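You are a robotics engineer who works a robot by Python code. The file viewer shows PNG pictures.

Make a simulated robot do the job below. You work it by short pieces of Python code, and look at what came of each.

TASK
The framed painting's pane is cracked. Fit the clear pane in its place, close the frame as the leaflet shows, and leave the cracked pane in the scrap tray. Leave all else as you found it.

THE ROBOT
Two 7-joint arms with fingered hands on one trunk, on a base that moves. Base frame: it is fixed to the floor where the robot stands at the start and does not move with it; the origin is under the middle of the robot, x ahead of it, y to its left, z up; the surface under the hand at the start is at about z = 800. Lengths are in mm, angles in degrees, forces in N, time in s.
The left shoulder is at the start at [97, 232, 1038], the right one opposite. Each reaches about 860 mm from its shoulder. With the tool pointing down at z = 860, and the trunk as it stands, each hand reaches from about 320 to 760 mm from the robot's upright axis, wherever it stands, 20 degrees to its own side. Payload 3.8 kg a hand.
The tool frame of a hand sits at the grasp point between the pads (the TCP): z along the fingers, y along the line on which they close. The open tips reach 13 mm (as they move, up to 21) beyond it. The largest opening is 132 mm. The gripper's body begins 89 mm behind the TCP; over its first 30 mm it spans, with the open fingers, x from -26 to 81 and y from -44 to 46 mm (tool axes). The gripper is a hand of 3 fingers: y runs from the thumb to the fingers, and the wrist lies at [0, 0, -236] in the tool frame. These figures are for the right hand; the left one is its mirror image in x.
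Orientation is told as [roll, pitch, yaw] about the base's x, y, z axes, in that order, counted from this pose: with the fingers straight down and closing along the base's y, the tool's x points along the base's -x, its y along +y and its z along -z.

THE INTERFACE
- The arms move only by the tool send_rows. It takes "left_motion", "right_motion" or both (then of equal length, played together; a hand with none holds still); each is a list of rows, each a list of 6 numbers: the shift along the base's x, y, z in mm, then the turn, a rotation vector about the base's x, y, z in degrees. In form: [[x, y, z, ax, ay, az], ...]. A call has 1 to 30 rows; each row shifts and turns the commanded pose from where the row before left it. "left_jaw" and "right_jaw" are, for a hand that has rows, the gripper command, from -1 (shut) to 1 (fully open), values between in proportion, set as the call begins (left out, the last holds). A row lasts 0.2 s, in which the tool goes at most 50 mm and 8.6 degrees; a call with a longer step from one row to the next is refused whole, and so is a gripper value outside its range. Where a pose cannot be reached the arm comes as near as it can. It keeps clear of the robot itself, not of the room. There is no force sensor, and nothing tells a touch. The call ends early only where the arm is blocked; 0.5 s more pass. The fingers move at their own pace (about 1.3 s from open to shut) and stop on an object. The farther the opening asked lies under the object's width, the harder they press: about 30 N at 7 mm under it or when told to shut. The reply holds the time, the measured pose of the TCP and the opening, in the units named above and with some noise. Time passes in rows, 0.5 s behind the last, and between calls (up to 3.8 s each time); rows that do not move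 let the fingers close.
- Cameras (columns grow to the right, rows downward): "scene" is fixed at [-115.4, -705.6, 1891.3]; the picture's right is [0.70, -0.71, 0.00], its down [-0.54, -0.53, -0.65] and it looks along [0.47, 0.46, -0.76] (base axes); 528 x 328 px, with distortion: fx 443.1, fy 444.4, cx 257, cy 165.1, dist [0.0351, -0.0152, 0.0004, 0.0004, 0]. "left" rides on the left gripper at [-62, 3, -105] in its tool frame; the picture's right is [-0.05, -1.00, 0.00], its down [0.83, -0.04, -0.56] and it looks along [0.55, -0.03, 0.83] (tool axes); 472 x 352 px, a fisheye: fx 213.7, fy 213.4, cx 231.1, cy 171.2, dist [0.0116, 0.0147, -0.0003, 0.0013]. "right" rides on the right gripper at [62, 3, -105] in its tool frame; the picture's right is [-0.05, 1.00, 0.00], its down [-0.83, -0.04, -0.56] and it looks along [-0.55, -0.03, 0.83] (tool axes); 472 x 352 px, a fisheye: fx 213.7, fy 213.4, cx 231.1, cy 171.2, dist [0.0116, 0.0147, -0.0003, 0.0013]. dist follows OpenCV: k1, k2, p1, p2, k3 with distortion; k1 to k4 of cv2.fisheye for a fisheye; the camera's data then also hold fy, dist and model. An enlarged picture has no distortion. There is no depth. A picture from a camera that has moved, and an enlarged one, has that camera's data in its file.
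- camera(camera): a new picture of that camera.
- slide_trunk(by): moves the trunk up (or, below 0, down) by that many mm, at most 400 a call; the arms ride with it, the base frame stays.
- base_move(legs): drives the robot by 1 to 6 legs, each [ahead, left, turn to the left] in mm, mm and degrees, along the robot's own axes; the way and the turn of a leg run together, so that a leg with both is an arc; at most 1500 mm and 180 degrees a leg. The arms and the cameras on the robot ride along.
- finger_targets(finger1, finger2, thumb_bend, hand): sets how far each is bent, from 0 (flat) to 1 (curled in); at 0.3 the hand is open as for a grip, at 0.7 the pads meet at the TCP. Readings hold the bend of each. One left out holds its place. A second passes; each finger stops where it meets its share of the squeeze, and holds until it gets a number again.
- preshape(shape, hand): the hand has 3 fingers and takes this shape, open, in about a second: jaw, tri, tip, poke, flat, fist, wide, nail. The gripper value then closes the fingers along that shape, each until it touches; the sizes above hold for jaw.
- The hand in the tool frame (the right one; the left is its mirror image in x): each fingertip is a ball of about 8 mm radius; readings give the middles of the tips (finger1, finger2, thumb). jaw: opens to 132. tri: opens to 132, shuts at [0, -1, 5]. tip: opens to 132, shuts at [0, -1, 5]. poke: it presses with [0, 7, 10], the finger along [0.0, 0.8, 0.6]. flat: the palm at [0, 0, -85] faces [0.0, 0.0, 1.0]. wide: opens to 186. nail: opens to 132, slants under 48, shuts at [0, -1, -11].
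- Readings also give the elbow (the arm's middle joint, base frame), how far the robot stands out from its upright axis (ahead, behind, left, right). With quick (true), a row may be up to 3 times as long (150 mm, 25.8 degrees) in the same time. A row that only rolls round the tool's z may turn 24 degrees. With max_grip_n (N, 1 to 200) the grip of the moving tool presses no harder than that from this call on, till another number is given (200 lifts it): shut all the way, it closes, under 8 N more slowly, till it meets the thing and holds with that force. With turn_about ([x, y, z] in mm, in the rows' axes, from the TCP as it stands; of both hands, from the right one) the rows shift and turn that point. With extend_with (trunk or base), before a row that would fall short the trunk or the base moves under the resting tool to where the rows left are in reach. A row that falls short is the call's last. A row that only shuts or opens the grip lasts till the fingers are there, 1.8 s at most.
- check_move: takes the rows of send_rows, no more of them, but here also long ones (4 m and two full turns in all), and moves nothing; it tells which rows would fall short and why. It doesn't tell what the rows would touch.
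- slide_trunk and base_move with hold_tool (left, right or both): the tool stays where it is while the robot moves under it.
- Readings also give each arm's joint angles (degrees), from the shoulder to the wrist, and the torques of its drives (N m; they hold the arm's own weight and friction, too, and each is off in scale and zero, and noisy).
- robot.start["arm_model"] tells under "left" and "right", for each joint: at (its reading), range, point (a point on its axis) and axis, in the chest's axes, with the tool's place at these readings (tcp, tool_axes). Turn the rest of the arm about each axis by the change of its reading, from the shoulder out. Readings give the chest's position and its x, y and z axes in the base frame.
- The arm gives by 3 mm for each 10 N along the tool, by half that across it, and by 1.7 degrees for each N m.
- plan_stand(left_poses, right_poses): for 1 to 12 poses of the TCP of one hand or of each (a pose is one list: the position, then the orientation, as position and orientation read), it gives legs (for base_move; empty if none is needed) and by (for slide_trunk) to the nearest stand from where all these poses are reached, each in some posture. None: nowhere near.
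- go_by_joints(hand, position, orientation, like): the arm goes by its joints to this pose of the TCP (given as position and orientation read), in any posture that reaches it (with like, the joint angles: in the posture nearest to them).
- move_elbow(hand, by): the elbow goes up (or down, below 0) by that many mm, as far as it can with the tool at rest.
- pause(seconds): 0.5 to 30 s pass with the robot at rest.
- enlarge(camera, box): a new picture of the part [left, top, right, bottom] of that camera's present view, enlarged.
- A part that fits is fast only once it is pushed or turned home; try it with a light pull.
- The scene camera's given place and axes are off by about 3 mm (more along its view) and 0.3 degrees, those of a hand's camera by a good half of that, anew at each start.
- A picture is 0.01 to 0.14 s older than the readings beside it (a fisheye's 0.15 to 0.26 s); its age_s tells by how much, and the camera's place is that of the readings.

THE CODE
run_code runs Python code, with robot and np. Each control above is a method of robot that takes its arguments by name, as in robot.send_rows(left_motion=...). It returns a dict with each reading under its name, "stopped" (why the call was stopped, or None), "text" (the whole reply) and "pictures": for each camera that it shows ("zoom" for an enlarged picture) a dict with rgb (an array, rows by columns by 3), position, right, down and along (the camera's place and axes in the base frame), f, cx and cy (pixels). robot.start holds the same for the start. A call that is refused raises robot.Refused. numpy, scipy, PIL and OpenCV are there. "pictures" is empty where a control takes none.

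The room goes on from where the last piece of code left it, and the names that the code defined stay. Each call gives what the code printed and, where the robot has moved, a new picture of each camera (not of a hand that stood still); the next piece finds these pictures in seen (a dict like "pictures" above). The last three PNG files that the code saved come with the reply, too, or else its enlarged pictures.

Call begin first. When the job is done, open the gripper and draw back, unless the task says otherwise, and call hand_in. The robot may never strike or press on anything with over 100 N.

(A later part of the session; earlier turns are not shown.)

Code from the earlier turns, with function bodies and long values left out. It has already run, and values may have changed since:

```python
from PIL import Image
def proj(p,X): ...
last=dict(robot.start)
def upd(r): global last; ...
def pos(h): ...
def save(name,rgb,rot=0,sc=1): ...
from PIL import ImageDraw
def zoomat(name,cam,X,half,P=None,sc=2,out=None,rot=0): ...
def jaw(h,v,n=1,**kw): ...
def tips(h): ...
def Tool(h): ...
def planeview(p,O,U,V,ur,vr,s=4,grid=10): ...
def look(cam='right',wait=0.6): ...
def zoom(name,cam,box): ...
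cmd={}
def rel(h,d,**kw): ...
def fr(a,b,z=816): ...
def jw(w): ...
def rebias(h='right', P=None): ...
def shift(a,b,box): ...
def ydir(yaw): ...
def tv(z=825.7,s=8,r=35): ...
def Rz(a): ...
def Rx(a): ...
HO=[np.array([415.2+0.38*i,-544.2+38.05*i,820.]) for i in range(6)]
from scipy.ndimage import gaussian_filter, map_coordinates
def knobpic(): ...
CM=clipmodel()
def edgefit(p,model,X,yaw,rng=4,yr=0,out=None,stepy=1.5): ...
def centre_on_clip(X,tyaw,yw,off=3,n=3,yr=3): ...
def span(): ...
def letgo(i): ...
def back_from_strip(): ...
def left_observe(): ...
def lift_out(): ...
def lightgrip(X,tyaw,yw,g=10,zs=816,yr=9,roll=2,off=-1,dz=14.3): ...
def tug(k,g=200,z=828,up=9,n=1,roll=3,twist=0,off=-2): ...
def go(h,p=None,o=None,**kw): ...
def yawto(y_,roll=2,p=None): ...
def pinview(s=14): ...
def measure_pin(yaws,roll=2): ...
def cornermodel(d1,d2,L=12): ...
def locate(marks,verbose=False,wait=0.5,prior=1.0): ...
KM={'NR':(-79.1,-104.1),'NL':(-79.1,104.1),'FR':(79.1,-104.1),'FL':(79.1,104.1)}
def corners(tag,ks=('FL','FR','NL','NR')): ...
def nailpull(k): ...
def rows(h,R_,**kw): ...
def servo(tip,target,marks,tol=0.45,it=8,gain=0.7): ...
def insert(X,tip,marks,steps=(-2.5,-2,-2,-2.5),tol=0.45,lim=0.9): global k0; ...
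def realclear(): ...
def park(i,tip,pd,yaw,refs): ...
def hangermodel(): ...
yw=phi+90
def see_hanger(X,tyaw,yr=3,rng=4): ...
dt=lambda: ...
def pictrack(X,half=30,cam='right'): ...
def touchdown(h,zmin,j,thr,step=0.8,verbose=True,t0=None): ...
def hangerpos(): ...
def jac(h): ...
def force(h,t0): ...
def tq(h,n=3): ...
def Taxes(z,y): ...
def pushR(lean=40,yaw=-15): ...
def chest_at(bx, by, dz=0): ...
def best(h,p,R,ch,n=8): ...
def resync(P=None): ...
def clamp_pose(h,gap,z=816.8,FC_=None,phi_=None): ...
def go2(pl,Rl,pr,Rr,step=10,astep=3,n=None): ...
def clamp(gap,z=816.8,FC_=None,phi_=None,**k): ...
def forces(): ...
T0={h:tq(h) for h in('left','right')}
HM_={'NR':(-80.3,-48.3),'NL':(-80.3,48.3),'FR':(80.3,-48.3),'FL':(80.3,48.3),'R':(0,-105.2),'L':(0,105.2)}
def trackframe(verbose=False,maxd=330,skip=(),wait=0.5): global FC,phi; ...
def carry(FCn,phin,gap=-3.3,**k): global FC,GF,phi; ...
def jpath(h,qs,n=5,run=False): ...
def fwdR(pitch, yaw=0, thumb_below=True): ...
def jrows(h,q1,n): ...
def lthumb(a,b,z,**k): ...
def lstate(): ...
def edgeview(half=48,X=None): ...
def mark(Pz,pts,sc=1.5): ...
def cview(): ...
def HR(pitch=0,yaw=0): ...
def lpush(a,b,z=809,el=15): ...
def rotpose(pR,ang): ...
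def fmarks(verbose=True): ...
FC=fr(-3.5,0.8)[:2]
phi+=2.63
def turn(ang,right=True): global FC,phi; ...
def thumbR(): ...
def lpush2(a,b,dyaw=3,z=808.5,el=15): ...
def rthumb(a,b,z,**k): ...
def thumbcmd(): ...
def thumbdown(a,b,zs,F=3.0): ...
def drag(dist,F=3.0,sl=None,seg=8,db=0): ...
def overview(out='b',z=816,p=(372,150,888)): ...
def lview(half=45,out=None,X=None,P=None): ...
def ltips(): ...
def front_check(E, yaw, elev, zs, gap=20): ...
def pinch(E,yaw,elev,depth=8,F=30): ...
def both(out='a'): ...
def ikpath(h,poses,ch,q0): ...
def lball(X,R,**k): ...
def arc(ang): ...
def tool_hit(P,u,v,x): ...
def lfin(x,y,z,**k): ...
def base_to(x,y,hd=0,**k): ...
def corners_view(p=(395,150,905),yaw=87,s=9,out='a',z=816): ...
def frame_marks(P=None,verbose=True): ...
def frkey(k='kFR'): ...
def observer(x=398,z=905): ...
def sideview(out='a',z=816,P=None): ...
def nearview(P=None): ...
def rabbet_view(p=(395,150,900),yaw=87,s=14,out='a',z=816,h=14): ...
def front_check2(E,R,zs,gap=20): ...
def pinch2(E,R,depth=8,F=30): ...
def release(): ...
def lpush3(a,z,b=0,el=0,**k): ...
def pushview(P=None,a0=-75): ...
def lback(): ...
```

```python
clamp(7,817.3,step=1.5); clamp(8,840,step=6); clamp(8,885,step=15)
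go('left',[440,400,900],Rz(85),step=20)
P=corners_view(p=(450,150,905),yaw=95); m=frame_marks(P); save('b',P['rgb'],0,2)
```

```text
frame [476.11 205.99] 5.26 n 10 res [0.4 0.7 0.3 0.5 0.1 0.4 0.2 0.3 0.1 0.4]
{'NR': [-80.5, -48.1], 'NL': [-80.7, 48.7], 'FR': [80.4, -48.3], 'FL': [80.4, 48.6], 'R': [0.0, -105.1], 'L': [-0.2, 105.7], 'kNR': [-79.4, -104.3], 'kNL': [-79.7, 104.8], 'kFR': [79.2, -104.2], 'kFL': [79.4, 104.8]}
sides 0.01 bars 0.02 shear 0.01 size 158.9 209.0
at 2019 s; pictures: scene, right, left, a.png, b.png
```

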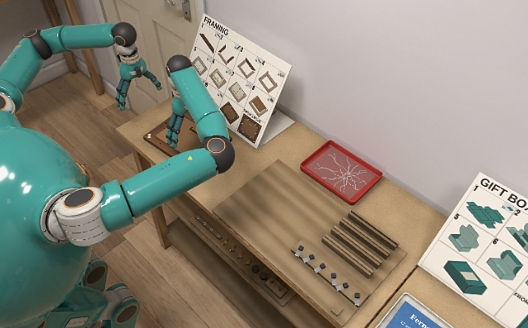

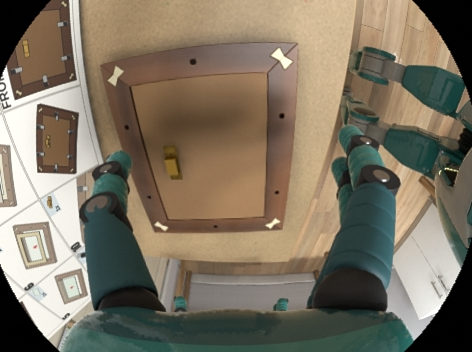

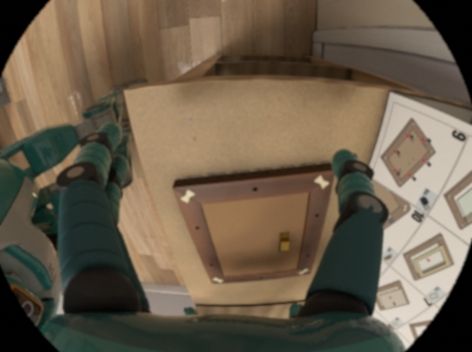

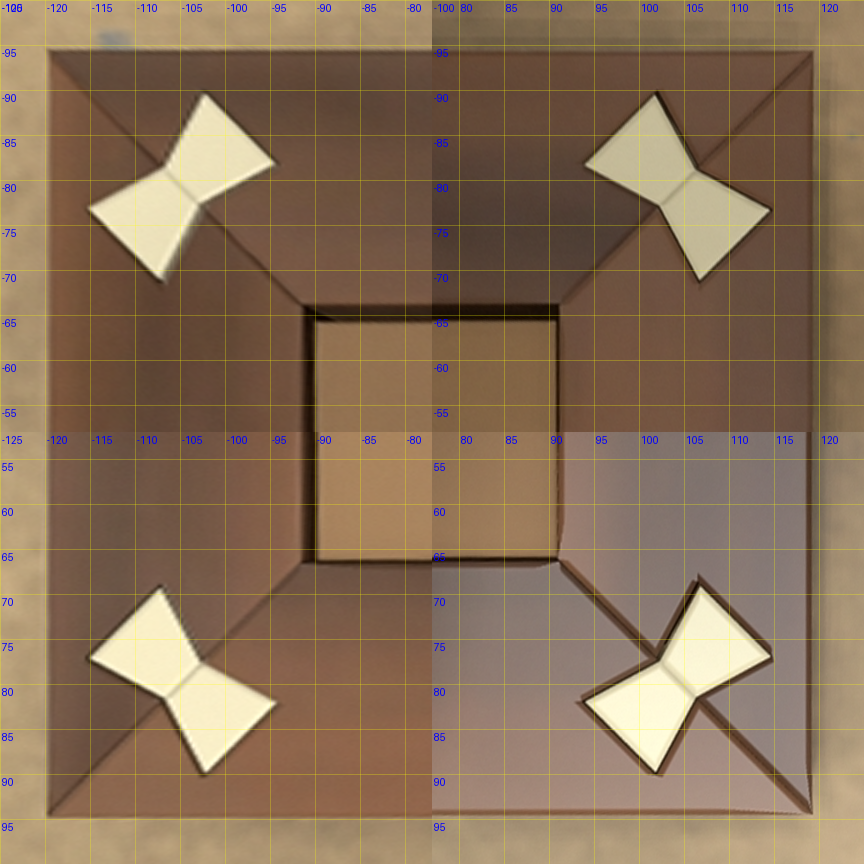

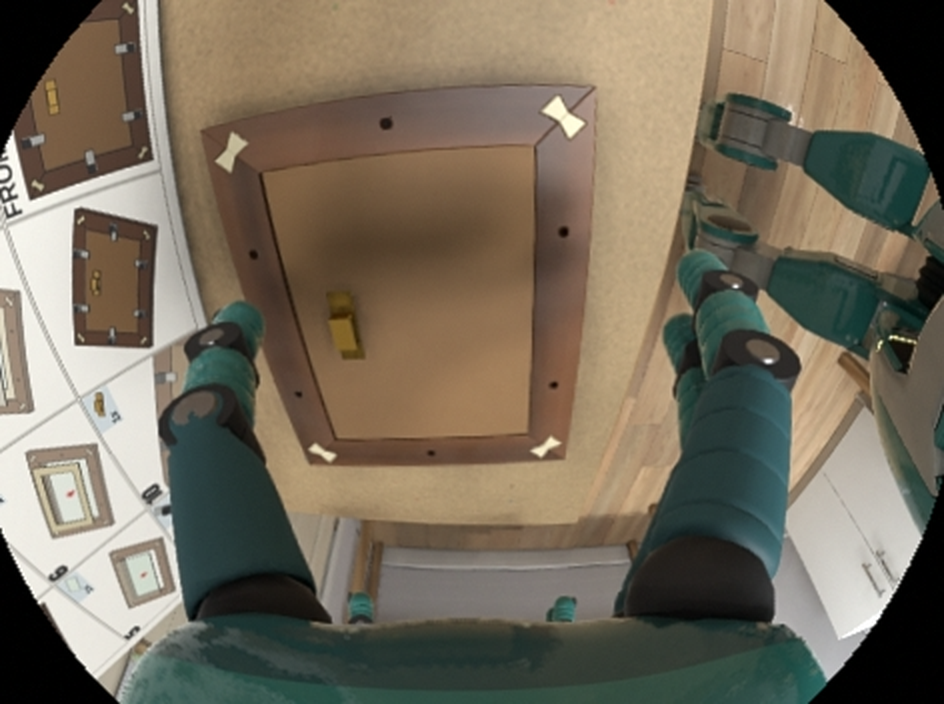

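```python
go('right',[400,20,900],Rz(45),step=25)
go('left',[410,330,900],Rz(88),step=20)
base_to(0,150); resync()
go('left',[470,290,905],[0,20,90],step=15,astep=4); go('left',[475,240,880],[0,38,93.5],step=15,astep=4); print(last['left_joint angles'],last['left_elbow'])
jaw('right',jw(30)); yawto(-30,3,p=[430,-150,895]); go('right',[415,-365,880],Rz(-30)@Rx(3),step=25); print(last['right_joint angles'],last['chest position'])
P=look(); save('a',P['rgb'],0,2)
CY={}
for i in range(6):
    u,v=proj(P,HO[i])[0]
    if 40<u<432 and 30<v<290:
        a=zoomat('t','right',HO[i]+[0,0,4],45,P=P); c,ya,sc=edgefit(a,CM,HO[i],[215,150,227,165,155,195][i],yr=21,rng=3,stepy=3); CY[i]=ya; print(i,c-HO[i],ya,round(sc,2))
```

```text
base [-3.8, 143.4, -0.4] [478.4 288.3 897.6] [466.3 -19.8 900.5] [38.3, 147.1, 1073.3]
[76.5, 69.2, -40.0, 115.1, 100.6, -67.1, -118.3] [296.5, 625.0, 1015.6]
[74.9, 114.7, -59.3, 101.9, 110.4, -74.6, -51.1] [39.7, 147.0, 1074.6]
0 [-1.   -1.25  0.  ] 218.0 0.26
1 [-0.5 -2.   0. ] 150.0 0.26
2 [-0.25 -1.75  0.  ] 224.0 0.26
3 [ 0.25 -1.25  0.  ] 165.0 0.28
4 [ 0.25 -1.25  0.  ] 155.0 0.35
5 [ 0.  -1.5  0. ] 192.0 0.39
at 2037 s; pictures: scene, right, left, a.png
```

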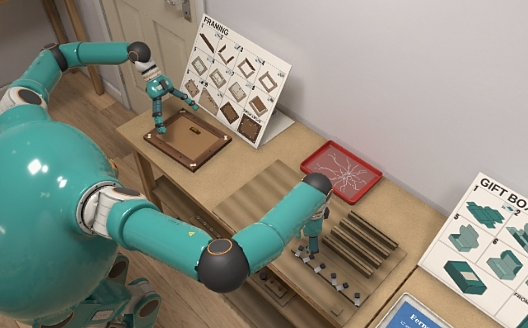

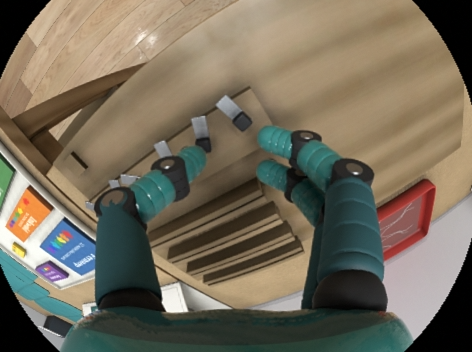

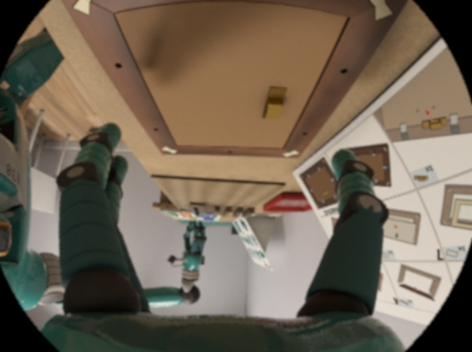

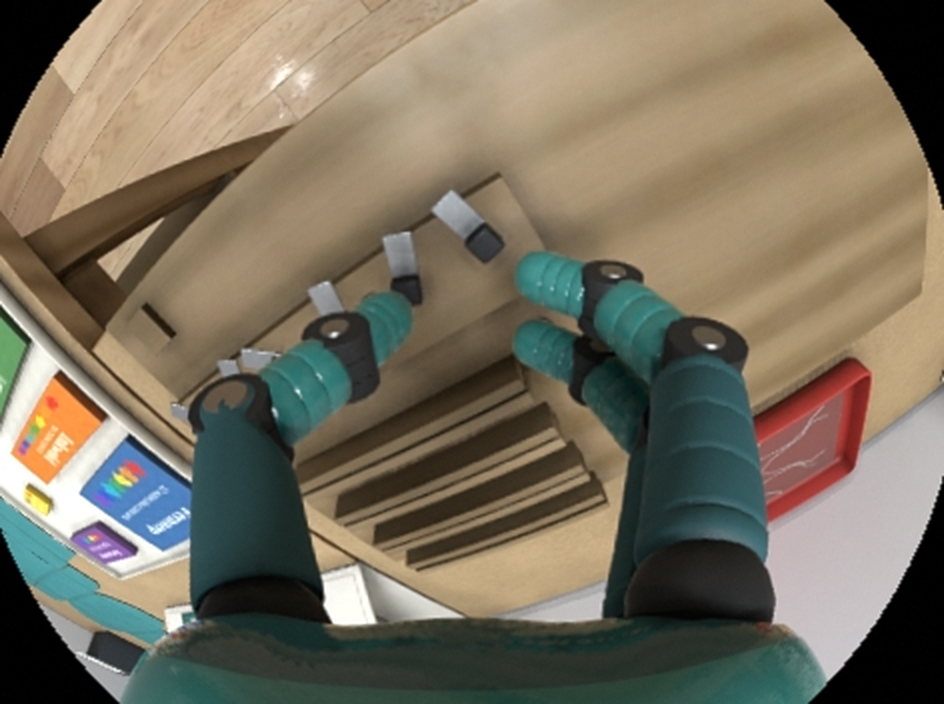

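```python
def pickclip(i,typ,tyaw=None,off=-2,press=12,lift=20.5):
    global yw
    tyaw=CY[i] if tyaw is None else tyaw
    yw=(tyaw+(135 if typ=='C' else 45)+180)%360-180; X=HO[i].copy(); Rg=Rz(yw)@Rx(3)
    jaw('right',jw(24)); yawto(yw,3,p=np.r_[X[:2],868]-off*ydir(yw)); go('right',np.r_[X[:2],843]-off*ydir(yw),Rg,step=8)
    if not centre_on_clip(X,tyaw,yw,off=off,yr=6): print('not centred'); return False
    t0=np.array(last['right_joint torques']); F=lambda: force('right',t0).round(1)
    rel('right',[0,0,820+press-cmd['right'][0][2]],step=4); print('down',pos('right'),F())
    jaw('right',-1,max_grip_n=200); print('shut',pos('right'),F(),last['right_fingertips'],'span %.1f'%span()); ims=[knobpic()]
    rel('right',[0,0,lift-press],n=1); print('pull',pos('right'),F(),last['right_fingertips'],'span %.1f'%span())
    for k in range(2):
        look(wait=1.0); print(pos('right'),F(),last['right_fingertips'],'span %.1f'%span()); ims.append(knobpic())
    save('a',np.hstack(ims)); save('b',tv(829.6,s=10)); return True
pickclip(5,'C')
```

```text
clip [ 417.35 -353.95  820.  ] 192.0 score 0.38 err [ 1.15 -0.19  0.  ] z 841.7
  clip [ 415.85 -355.2   820.  ] 192.0 score 0.37 err [-0.27 -0.41  0.  ] z 842.3
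down [ 418.6 -353.7  834.6] [ 1.1  0.4 -6. ]
shut [ 418.3 -354.1  834.5] [ 2.6  2.4 -7.4] [[11.7, 6.4, 5.3], [-11.5, 4.2, 5.1], [0.4, -15.5, 3.3]] span 20.8
pull [ 417.9 -352.2  839.8] [ 1.1 -0.3  0.8] [[12.7, 6.2, 4.3], [-11.9, -4.7, 0.0], [0.1, -8.5, 1.0]] span 9.2
[ 418.1 -352.   840.6] [ 1.3  0.1 -1.3] [[12.3, 5.2, 5.3], [-11.8, -2.8, 2.2], [0.6, -9.2, 1.4]] span 10.4
[ 418.1 -352.   840.6] [ 1.2  0.2 -1.9] [[12.3, 5.2, 5.3], [-11.8, -2.8, 2.2], [0.6, -9.2, 1.4]] span 10.4
at 2046 s; pictures: scene, right, a.png, b.png
```

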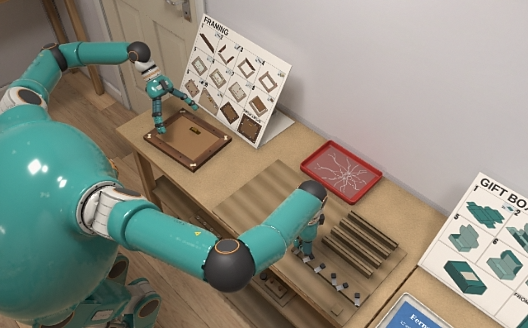

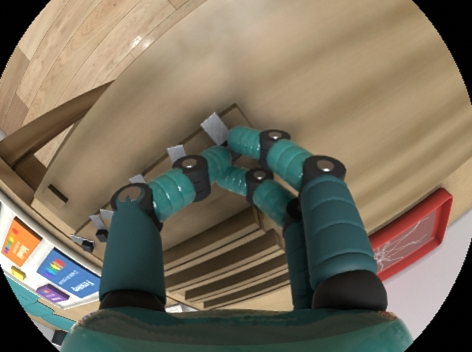

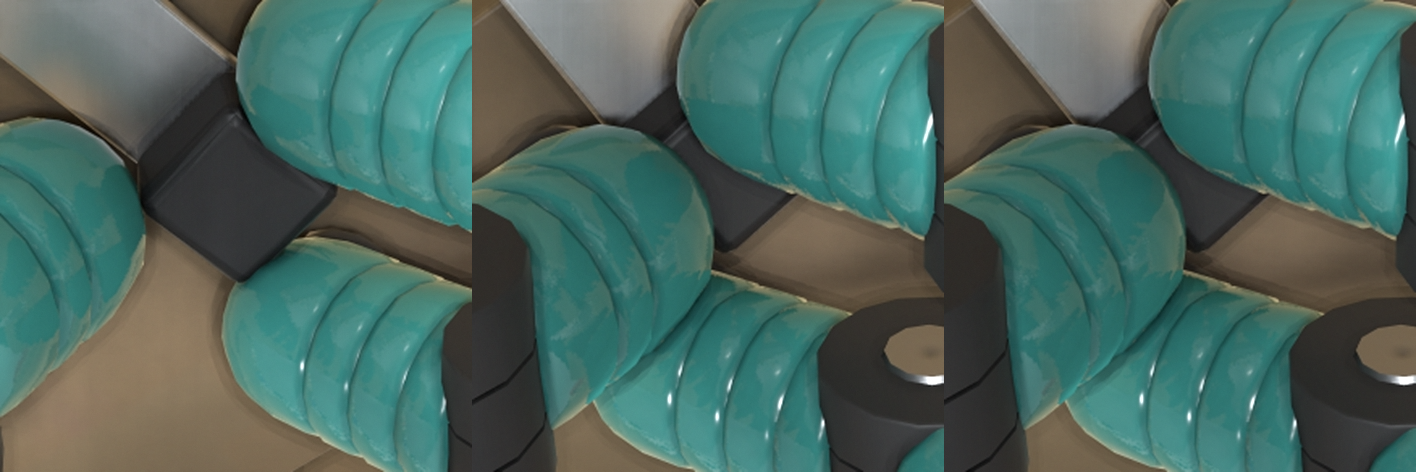

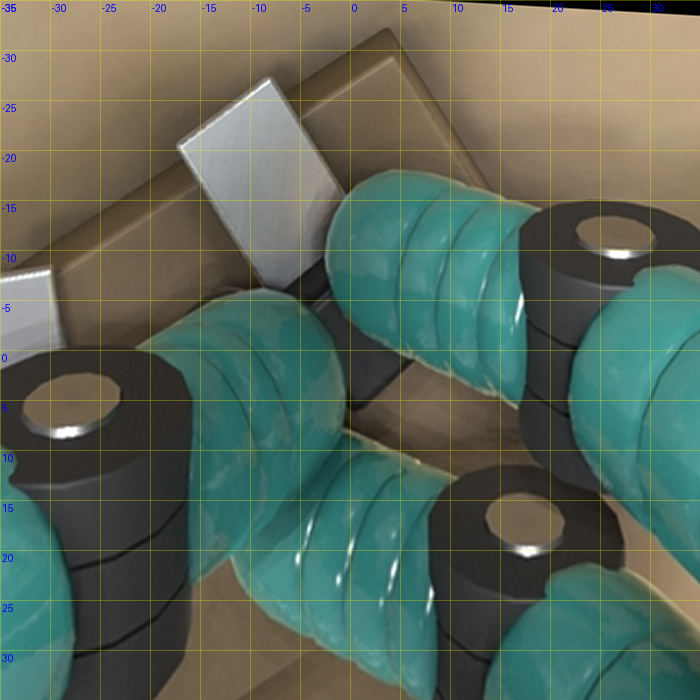

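```python
jaw('right',jw(24),n=3); rel('right',[0,0,30],step=8)
P=look(); a=zoomat('t','right',HO[5]+[0,0,4],45,P=P); c,ya,sc=edgefit(a,CM,HO[5],185,yr=21,rng=3,stepy=1.5); CY[5]=ya; print(c-HO[5],ya,sc)
upd(robot.preshape(shape='nail',hand='right')); tips('right'); ims=[]
for w in (24,12,0):
    jaw('right',jw(w),n=2,max_grip_n=8); P=look(); tips('right'); ims.append(zoom('t','right',[151,90,311,250])['rgb'])
save('a',np.hstack(ims),0,1.1); jaw('right',jw(24),n=2)
```

```text
[-0.25 -1.    0.  ] 177.5 0.39515410781403076
right nail w 131.9 bend [0.31, 0.31, 0.32] [[11.6, 73.4, 5.9], [-12.2, 71.8, 5.8], [0.2, -72.9, 5.1]]
right nail w 23.2 bend [0.68, 0.68, 0.52] [[12.8, 19.8, -10.2], [-12.2, 20.8, -10.6], [-0.1, -20.5, -11.8]]
right nail w 11.6 bend [0.72, 0.72, 0.56] [[12.0, 14.5, -10.4], [-12.8, 13.9, -11.1], [0.2, -14.9, -12.3]]
right nail w 0.0 bend [0.77, 0.77, 0.89] [[11.9, 3.2, -12.1], [-11.8, 3.6, -12.7], [-0.3, -5.0, -13.2]]
at 2059 s; pictures: scene, right, a.png
```

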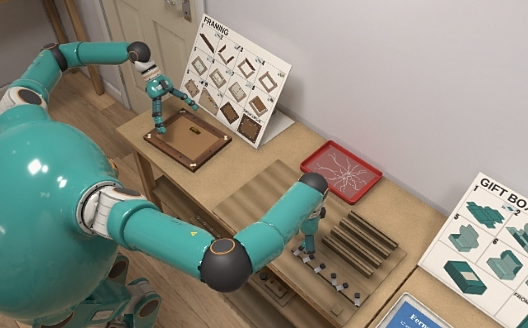

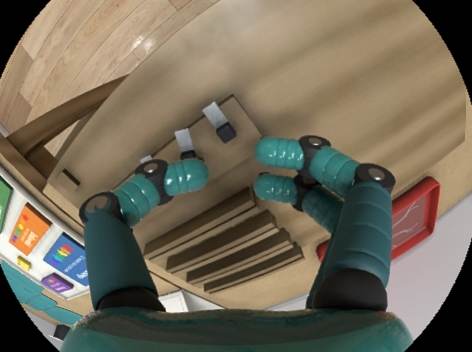

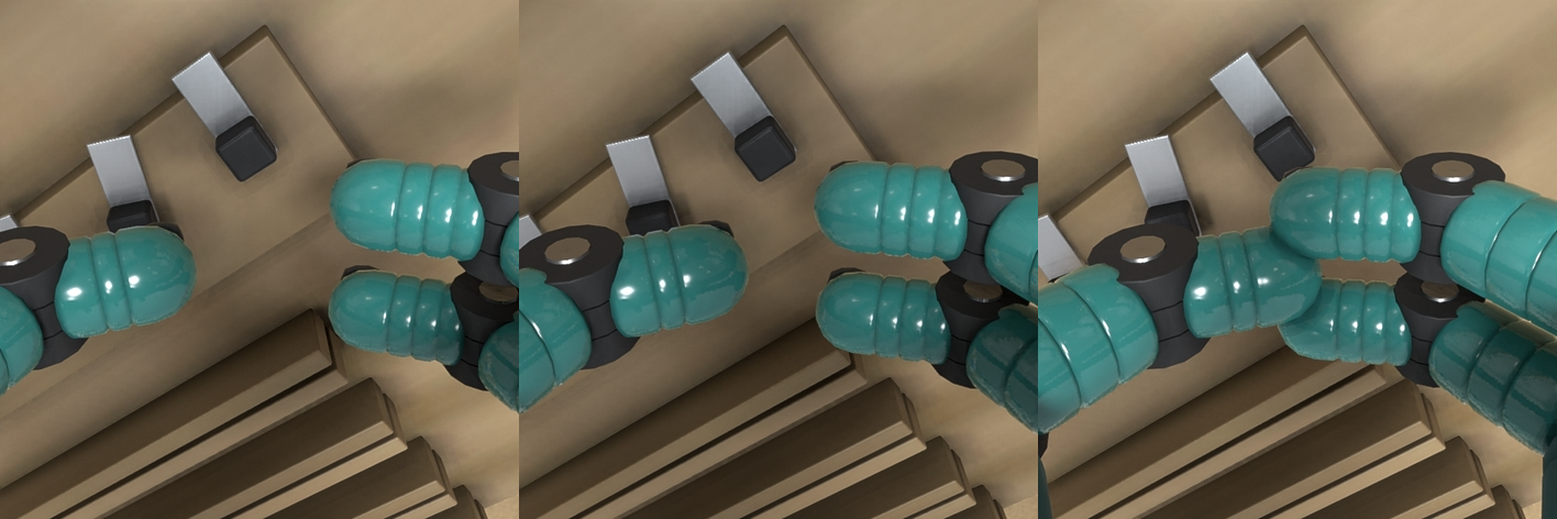

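```python
upd(robot.preshape(shape='jaw',hand='right')); jaw('right',jw(24),n=2)
def pickclip(i,typ,tyaw=None,g=10,**k):
    global yw
    tyaw=CY[i] if tyaw is None else tyaw
    yw=(tyaw+(135 if typ=='C' else 45)+180)%360-180; X=HO[i].copy()
    jaw('right',jw(24)); yawto(yw,2,p=np.r_[X[:2],868]+ydir(yw))
    return lightgrip(X,tyaw,yw,g=g,zs=820,yr=6,**k)
ok=pickclip(5,'C'); print(ok)
k0=knobpic(); look(wait=2); k1=knobpic(); print(shift(k0,k1,(170,170,330,300)),last['right_fingertips']); save('b',np.hstack([k0,k1]))
```

```text
clip [ 415.85 -354.45  820.  ] 176.0 score 0.38 err [ 0.8  -0.36  0.  ] z 841.2
  clip [ 416.35 -354.7   820.  ] 176.0 score 0.38 err [0.13 0.42 0.  ] z 841.3
down [ 417.4 -354.1  836.1] [-0.63 -1.56 -0.75  0.42 -0.03 -0.13  0.03]
shut [ 416.8 -354.6  835.3] [ 0.14 -0.68 -0.01  0.66  0.22  0.33 -0.01] [[11.6, 6.9, 4.9], [-11.7, 6.7, 5.1], [-0.1, -12.8, 2.2]] span 19.6
pull [ 418.3 -353.4  838. ] [ 0.58  0.23  0.49  0.41  0.15  0.12 -0.02] [[11.6, 6.9, 4.9], [-11.7, 6.7, 5.1], [-0.4, -13.6, 4.6]] span 20.4
True
[0.36 0.21] [[11.6, 6.9, 4.9], [-11.7, 6.7, 5.1], [-0.4, -13.6, 4.6]]
at 2073 s; pictures: scene, right, a.png, b.png
```

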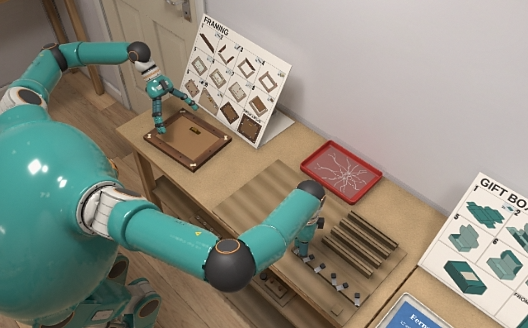

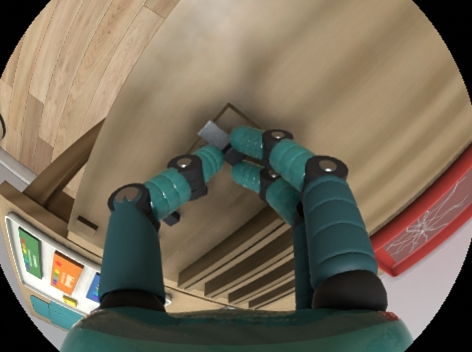

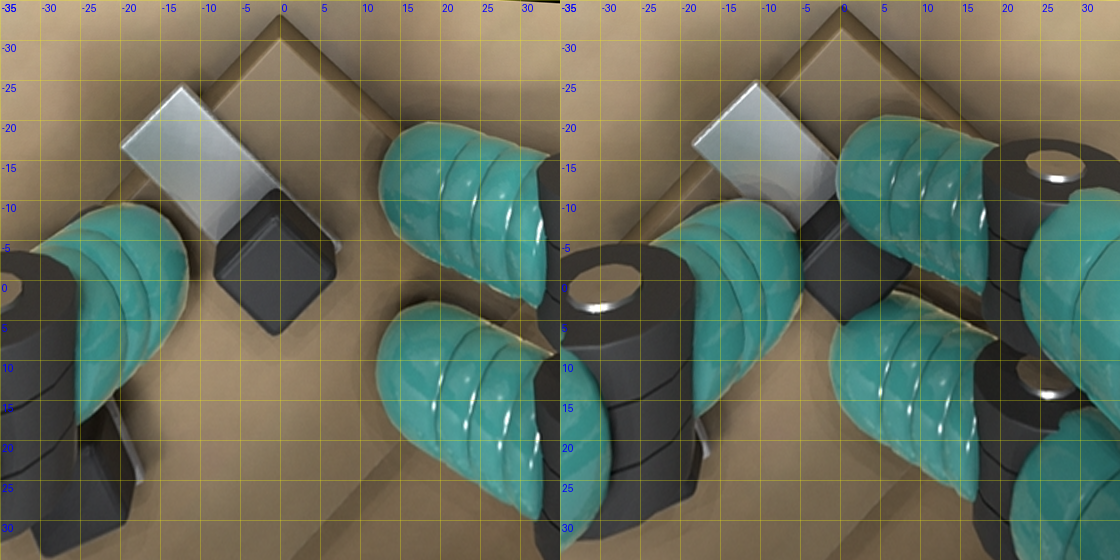

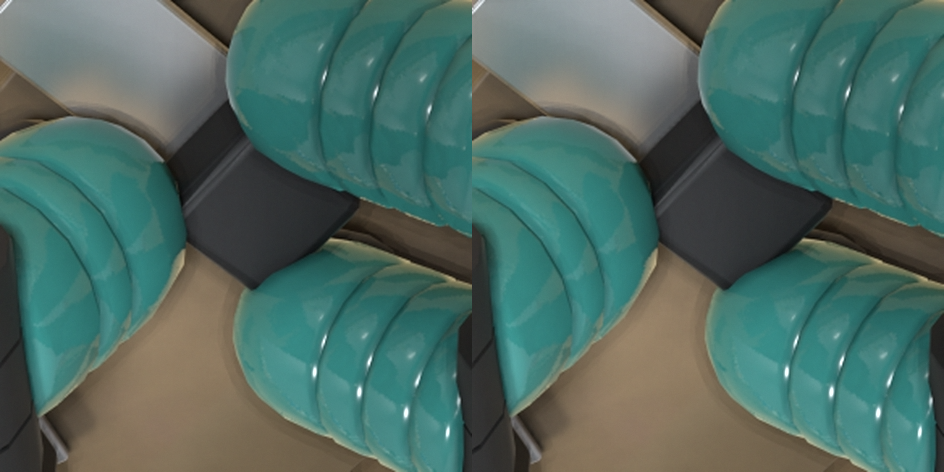

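```python
def to_measure():
    lift_out(); go('right',[425,-300,890],step=20); yawto(-45,2,p=[450,-50,890]); go('right',[480,100,872],step=25)
to_measure()
tip,pd=measure_pin([75,15,-45]); print(last['right_fingertips'],realclear())
def fmarks_(skip=()):
    M=[(fr(*m),'fhole') for k,m in HM_.items() if k not in skip]+[(fr(*m),'key') for m in KM.values()]
    return M
print(HM_,KM)
```

```text
right jaw w 4.3 bend [0.7, 0.71, 0.67] [[11.6, 6.9, 4.9], [-11.7, 6.7, 5.1], [-0.4, -13.6, 4.6]]
75 [ 2.4  23.25  0.14]
15 [ 1.7  22.75 -0.22]
-45 [ 0.9  23.75 -0.1 ]
tip [-0.02  0.05 22.53] dir [-0.16  0.07  1.  ] bias 1.60
[[13.0, 8.5, 5.6], [-12.0, 6.8, 5.0], [0.3, -12.8, 2.5]] (92, 16, 8)
{'NR': (-80.3, -48.3), 'NL': (-80.3, 48.3), 'FR': (80.3, -48.3), 'FL': (80.3, 48.3), 'R': (0, -105.2), 'L': (0, 105.2)} {'NR': (-79.1, -104.1), 'NL': (-79.1, 104.1), 'FR': (79.1, -104.1), 'FL': (79.1, 104.1)}
at 2091 s; pictures: scene, right, a.png
```

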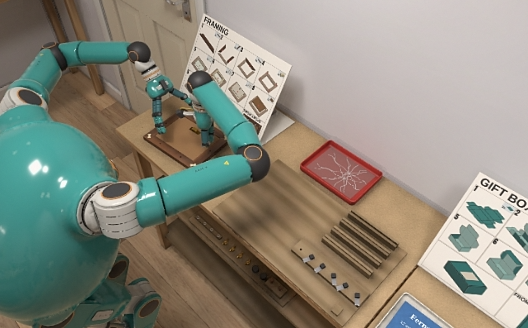

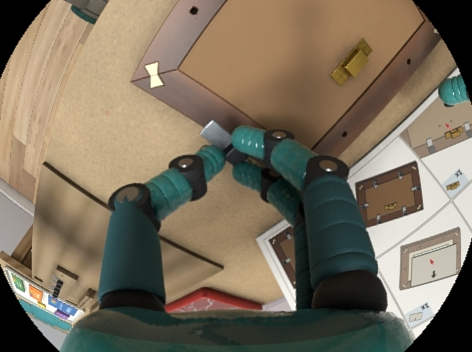

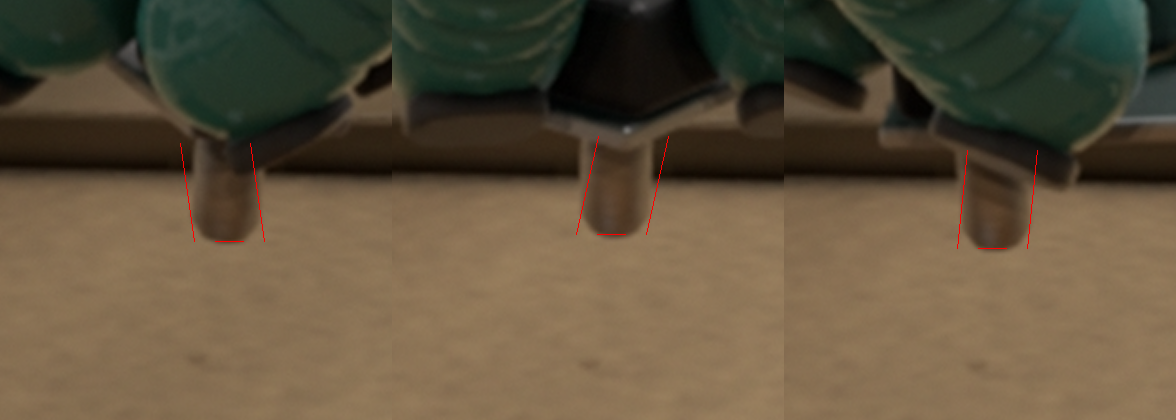

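```python
def left_watch(): go('left',[475,300,885],[0,50,93.5],step=20,astep=4); go('left',[475,240,856],[0,56,93.5],step=12,astep=4)
go('left',[475,240,856],[0,56,93.5],step=10,astep=3); print(last['left_joint angles'],last['left_elbow'])
PL=look('left'); print(PL['position'],PL['along'])
go('right',[478,150,886],step=15); print(realclear())
def pinpic(s=16):
    O,Tm,n,e=locate(fmarks_()); PL=look('left',0)
    b=zoomat('t2','left',O+[0,0,-18],22,PL)
    d=O-np.array(b['position']); d[2]=0; d/=np.linalg.norm(d); U=np.array([d[1],-d[0],0])
    return planeview(b,O,U,[0,0,-1],(-14,14),(4,32),s,0),O,Tm,U,n,e
r=pinpic(); print(r[1:2],r[4:]); save('a',r[0],0,1.5); save('b',look('left',0)['rgb'],0,2)
```

```text
[59.3, 68.7, -32.3, 112.2, 111.7, -53.4, -138.1] [247.9, 644.3, 966.3]
[465.6 360.9 864.3] [ 0.09 -1.   -0.01]
(82, 14, 14)
(array([477.  , 148.83, 885.92]),) (4, 0.23619177402083946)
at 2095 s; pictures: scene, right, left, a.png, b.png
```

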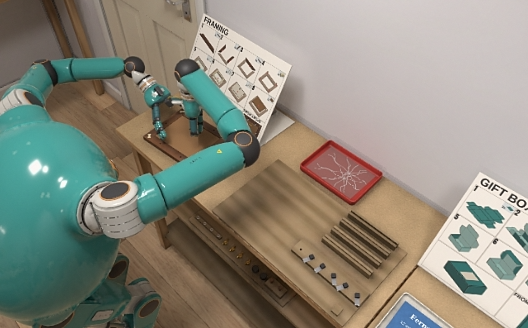

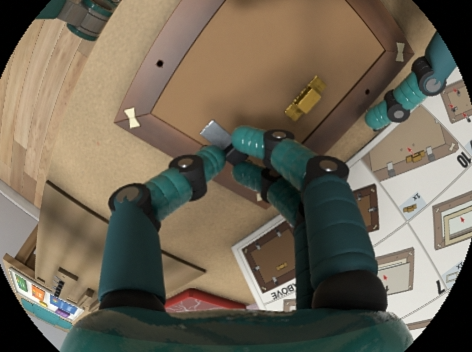

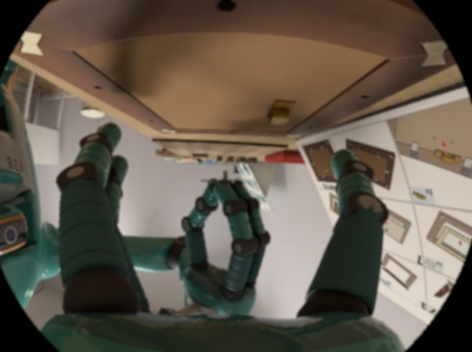

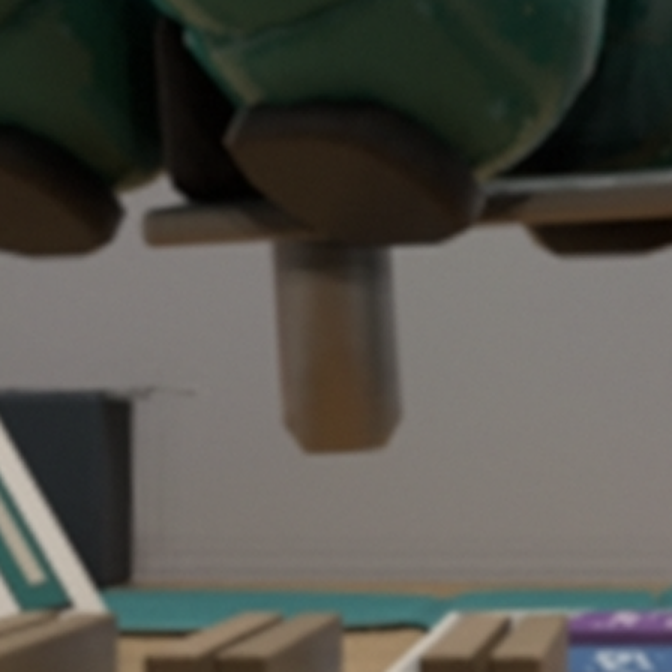

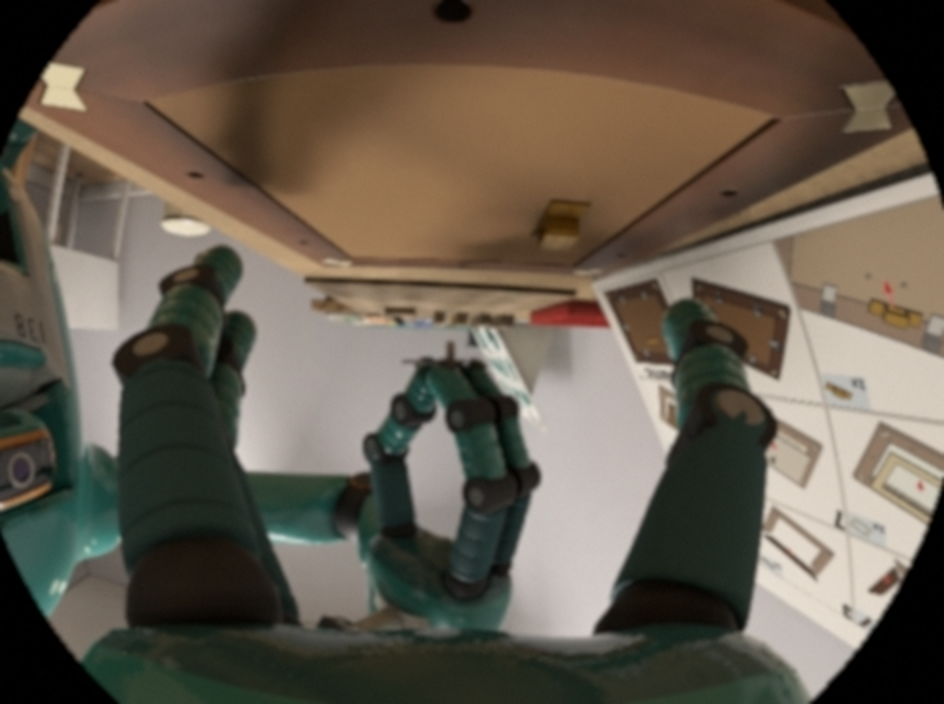

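```python
import inspect
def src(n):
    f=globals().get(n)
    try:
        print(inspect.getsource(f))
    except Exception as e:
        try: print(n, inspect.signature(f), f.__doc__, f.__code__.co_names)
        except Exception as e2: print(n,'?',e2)
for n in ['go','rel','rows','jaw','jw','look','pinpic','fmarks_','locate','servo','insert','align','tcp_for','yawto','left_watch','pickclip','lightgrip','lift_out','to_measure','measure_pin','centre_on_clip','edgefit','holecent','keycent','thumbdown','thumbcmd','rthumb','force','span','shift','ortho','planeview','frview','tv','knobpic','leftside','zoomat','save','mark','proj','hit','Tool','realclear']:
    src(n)
```

```text
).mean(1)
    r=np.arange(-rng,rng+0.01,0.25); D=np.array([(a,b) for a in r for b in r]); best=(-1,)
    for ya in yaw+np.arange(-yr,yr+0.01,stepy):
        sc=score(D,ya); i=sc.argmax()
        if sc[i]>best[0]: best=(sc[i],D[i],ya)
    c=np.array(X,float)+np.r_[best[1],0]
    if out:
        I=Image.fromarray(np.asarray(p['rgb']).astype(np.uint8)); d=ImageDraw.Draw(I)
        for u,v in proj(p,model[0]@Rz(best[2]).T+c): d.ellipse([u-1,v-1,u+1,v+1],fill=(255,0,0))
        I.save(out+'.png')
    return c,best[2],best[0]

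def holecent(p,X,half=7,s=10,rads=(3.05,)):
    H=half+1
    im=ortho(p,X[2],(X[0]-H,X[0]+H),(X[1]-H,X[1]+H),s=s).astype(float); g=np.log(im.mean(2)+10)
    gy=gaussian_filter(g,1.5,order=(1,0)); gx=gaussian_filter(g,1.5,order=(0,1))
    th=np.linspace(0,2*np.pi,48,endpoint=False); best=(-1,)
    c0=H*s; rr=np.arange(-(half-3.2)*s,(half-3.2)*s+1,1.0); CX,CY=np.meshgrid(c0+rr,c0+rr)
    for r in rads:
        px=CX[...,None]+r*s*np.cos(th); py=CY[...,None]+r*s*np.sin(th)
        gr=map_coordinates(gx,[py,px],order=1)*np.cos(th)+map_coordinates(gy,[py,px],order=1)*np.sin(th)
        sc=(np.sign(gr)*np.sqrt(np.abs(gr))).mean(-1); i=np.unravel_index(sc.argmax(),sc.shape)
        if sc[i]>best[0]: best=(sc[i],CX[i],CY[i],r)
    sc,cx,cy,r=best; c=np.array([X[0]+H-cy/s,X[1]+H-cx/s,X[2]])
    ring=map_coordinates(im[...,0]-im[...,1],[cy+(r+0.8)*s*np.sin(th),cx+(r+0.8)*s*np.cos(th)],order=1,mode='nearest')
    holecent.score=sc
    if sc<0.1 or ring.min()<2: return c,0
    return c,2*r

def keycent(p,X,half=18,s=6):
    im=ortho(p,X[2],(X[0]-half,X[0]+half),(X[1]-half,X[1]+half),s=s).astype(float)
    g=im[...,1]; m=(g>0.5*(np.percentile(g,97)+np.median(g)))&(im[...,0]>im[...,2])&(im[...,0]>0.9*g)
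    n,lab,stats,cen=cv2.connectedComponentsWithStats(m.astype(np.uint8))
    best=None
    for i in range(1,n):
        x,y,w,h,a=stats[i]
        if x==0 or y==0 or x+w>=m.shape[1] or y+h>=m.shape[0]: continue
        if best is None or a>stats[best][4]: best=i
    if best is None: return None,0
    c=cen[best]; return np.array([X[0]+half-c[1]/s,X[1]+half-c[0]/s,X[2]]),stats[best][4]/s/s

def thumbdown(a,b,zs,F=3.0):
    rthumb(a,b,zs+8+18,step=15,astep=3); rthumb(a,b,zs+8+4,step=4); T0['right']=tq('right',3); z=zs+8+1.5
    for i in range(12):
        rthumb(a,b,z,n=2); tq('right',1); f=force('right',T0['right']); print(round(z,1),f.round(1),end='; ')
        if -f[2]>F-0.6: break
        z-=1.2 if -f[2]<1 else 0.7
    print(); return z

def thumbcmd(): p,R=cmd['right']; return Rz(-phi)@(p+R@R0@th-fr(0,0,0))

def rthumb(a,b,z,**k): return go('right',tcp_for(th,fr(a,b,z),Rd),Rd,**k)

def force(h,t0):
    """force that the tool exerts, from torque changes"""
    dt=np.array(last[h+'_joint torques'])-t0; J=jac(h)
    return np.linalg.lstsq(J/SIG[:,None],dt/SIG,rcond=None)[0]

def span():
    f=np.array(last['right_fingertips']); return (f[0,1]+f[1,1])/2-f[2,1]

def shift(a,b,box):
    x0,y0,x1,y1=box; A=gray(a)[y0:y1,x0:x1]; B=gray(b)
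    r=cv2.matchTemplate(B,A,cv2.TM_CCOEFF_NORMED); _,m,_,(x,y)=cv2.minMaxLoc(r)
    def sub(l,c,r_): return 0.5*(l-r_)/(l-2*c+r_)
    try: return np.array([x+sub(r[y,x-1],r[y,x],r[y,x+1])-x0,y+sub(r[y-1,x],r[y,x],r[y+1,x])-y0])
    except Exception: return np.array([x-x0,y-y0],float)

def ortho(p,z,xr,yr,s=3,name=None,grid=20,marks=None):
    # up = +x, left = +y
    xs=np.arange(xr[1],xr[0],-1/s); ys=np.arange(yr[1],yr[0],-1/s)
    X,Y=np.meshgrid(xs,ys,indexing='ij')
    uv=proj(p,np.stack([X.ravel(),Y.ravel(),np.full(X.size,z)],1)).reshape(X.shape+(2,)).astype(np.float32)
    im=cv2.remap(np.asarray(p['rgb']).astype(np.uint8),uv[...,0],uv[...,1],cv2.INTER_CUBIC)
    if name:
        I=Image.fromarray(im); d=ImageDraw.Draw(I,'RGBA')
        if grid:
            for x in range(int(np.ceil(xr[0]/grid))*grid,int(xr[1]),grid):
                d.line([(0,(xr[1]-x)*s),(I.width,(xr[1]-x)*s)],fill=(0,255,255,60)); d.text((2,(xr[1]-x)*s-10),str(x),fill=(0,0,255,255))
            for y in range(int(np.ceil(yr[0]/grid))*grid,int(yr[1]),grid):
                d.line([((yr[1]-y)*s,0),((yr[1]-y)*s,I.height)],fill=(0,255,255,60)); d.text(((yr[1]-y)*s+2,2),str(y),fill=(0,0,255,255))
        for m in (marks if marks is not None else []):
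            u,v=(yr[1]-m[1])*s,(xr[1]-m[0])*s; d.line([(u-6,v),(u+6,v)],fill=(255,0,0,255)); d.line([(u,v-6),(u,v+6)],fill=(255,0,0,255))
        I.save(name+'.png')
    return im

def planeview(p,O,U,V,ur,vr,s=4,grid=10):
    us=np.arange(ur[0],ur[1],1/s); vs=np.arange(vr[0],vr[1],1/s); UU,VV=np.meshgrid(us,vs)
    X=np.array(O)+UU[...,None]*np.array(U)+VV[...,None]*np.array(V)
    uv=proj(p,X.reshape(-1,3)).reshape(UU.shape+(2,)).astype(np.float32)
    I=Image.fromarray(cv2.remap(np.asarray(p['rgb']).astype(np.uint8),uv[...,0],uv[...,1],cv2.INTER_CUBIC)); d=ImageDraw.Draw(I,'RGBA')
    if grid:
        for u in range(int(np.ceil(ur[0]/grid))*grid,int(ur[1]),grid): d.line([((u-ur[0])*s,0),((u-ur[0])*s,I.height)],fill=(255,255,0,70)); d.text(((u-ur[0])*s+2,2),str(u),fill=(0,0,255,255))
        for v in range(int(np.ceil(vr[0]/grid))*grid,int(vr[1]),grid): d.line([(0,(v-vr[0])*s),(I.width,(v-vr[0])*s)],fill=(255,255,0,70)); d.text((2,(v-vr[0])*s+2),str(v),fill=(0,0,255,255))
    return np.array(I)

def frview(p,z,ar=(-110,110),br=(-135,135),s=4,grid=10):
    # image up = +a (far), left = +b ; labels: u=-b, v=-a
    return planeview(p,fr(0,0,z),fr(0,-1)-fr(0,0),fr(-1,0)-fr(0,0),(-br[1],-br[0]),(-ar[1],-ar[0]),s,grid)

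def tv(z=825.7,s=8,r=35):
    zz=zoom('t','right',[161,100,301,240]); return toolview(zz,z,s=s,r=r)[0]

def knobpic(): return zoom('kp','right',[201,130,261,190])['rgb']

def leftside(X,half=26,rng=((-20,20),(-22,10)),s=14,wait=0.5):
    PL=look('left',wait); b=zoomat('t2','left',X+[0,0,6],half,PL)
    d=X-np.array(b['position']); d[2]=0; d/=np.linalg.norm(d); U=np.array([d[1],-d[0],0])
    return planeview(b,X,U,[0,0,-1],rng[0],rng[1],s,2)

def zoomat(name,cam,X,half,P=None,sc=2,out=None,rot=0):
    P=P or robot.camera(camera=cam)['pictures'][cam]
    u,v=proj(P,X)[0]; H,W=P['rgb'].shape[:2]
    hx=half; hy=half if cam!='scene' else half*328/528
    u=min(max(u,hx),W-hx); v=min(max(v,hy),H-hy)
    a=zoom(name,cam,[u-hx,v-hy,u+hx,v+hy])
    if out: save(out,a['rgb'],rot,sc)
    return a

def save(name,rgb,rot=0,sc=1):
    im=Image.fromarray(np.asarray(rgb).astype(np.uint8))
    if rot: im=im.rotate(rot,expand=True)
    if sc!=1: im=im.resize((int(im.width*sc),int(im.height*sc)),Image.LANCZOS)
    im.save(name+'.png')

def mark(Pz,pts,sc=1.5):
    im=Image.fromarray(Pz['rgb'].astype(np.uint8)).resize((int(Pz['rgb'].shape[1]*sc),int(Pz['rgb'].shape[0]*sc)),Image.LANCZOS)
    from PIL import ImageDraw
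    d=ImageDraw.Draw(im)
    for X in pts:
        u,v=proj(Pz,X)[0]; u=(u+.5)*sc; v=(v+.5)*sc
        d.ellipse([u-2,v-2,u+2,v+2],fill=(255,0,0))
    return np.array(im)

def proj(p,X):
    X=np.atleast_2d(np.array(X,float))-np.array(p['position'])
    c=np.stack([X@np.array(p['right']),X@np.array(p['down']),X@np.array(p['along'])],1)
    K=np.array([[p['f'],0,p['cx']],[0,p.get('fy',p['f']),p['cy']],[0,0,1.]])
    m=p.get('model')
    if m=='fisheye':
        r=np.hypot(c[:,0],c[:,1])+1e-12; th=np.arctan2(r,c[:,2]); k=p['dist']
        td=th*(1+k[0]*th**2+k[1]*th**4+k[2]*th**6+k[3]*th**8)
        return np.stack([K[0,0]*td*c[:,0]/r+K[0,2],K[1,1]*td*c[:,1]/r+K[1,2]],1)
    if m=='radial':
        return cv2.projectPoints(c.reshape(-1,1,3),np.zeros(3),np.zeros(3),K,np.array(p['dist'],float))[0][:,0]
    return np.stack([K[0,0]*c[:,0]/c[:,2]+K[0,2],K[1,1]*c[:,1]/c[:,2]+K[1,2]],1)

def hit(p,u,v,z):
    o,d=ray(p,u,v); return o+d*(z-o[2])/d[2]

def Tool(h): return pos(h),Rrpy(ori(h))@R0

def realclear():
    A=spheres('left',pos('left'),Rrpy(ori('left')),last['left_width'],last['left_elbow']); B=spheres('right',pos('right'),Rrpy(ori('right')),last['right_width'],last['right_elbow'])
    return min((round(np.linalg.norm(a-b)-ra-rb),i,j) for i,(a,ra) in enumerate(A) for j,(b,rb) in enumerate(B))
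at 2095 s; pictures: none, as the robot has not moved
```

```python
PP=[]
for y_ in (-45,45,135):
    yawto(y_,2)
    r=pinpic(); PP.append((y_,)+r); print(y_,r[1],r[3],r[4],r[5], span())
save('a',np.hstack([p[1] for p in PP]))
```

```text
-45 [476.97 148.79 885.86] [-1.   -0.06  0.  ] 4 0.20760321116138583 20.450000000000003
45 [477.79 149.06 885.47] [-1.   -0.07  0.  ] 5 0.17096282013700875 19.7
135 [477.31 149.65 885.35] [-1.   -0.06  0.  ] 4 0.1695661961881353 18.85
at 2102 s; pictures: scene, right, a.png
```

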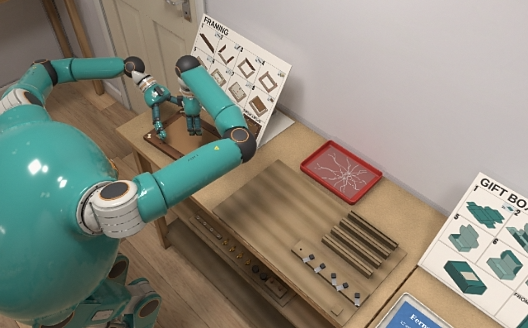

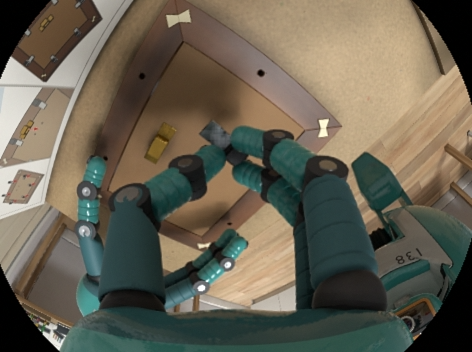

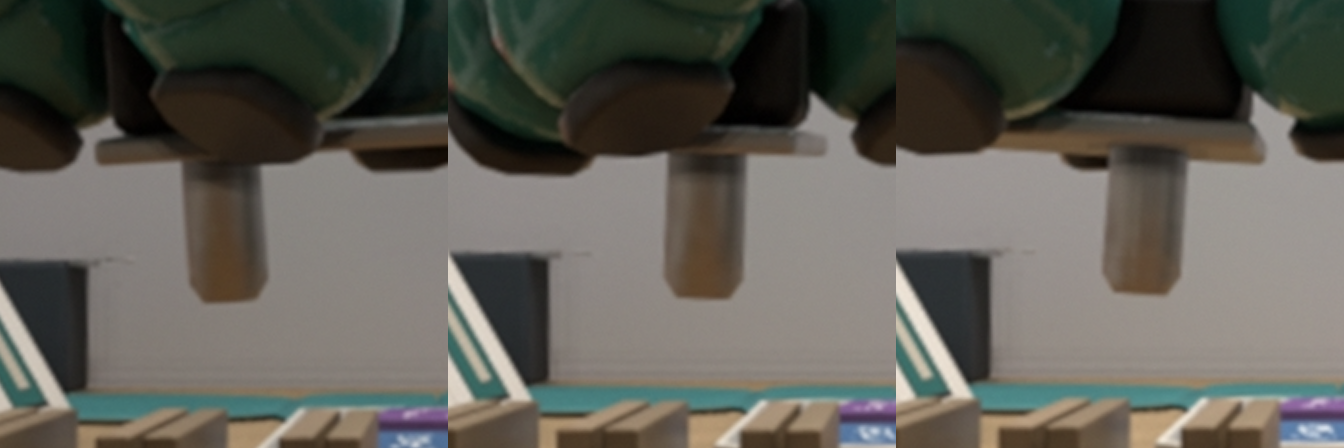

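```python
def pinfit(img,s=16):
    g=np.log(img.astype(float).mean(2)+10); gx=gaussian_filter(g,(2,1.5),order=(0,1)); gy=gaussian_filter(g,(1.5,2),order=(1,0))
    best=(-1,)
    for zt in np.arange(19,27,0.125):
        dz=np.arange(-6.5,-1.4,0.25)
        for t in np.arange(-15,15.1,0.5):
            tt=np.tan(np.radians(t)); us=np.arange(-7,7,0.0625)[:,None]
            Y=np.broadcast_to((zt+dz-4)*s,(len(us),len(dz)))
            L=map_coordinates(gx,[Y,(us+dz*tt-2.47+14)*s],order=1); R=map_coordinates(gx,[Y,(us+dz*tt+2.47+14)*s],order=1)
            du=np.arange(-1.2,1.21,0.3)
            B=map_coordinates(gy,[np.broadcast_to((zt-du*tt-4)*s,(len(us),len(du))),(us+du+14)*s],order=1)
            sq=lambda x:np.sign(x)*np.sqrt(np.abs(x))
            sc=sq(-L).mean(1)+sq(R).mean(1)+0.7*sq(B).mean(1); i=sc.argmax()
            if sc[i]>best[0]: best=(sc[i],us[i,0],zt,t)
    return best
def pinsolve(PP,ub=None,tb=None):
    # PP: (yaw,img,O,Tm,U,n,e)
    A=[];b=[];tt=[];zs=[];ims=[]
    for y_,img,O,Tm,U,n,e in PP:
        sc,u,zt,t=pinfit(img); print(y_,'score %.2f u %.2f z %.2f tilt %.1f'%(sc,u,zt,t))
        A.append(U@Tm); b.append(u); tt.append(np.tan(np.radians(t))); zs.append(zt)
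        I=Image.fromarray(img); d=ImageDraw.Draw(I)
        for sg in(-2.47,2.47): d.line([((u+sg-7*tt[-1]+14)*16,(zt-11)*16),((u+sg+14)*16,(zt-4)*16)],fill=(255,0,0))
        d.line([((u+12)*16,(zt-4)*16),((u+16)*16,(zt-4)*16)],fill=(255,0,0)); ims.append(np.array(I))
    save('a',np.hstack(ims))
    A=np.array(A); b=np.array(b); tt=np.array(tt); z=np.mean(zs)
    if ub is None:
        M=np.c_[A[:,:2],np.ones(len(A))]
        x=np.linalg.lstsq(M,b-A[:,2]*z,rcond=None)[0]; t=np.linalg.lstsq(M,tt-A[:,2],rcond=None)[0]; print('bias',x[2],np.degrees(t[2]))
    else:
        x=np.linalg.lstsq(A[:,:2],b-ub-A[:,2]*z,rcond=None)[0]; t=np.linalg.lstsq(A[:,:2],tt-np.radians(tb)-A[:,2],rcond=None)[0]
    tip=np.array([x[0],x[1],z]); d=np.array([t[0],t[1],1]); d/=np.linalg.norm(d)
    print('tip',tip,'dir deg',np.degrees(d[:2])); return tip,d
tip,pd=pinsolve(PP)
```

```text
-45 score 0.70 u 0.31 z 22.88 tilt 3.5
45 score 0.72 u 1.88 z 22.62 tilt -2.0
135 score 0.70 u 1.19 z 22.38 tilt -4.0
bias 0.7842962560562722 -0.15396467897459593
tip [ 0.56  0.3  22.62] dir deg [ 1.15 -5.91]
at 2102 s; pictures: a.png
```

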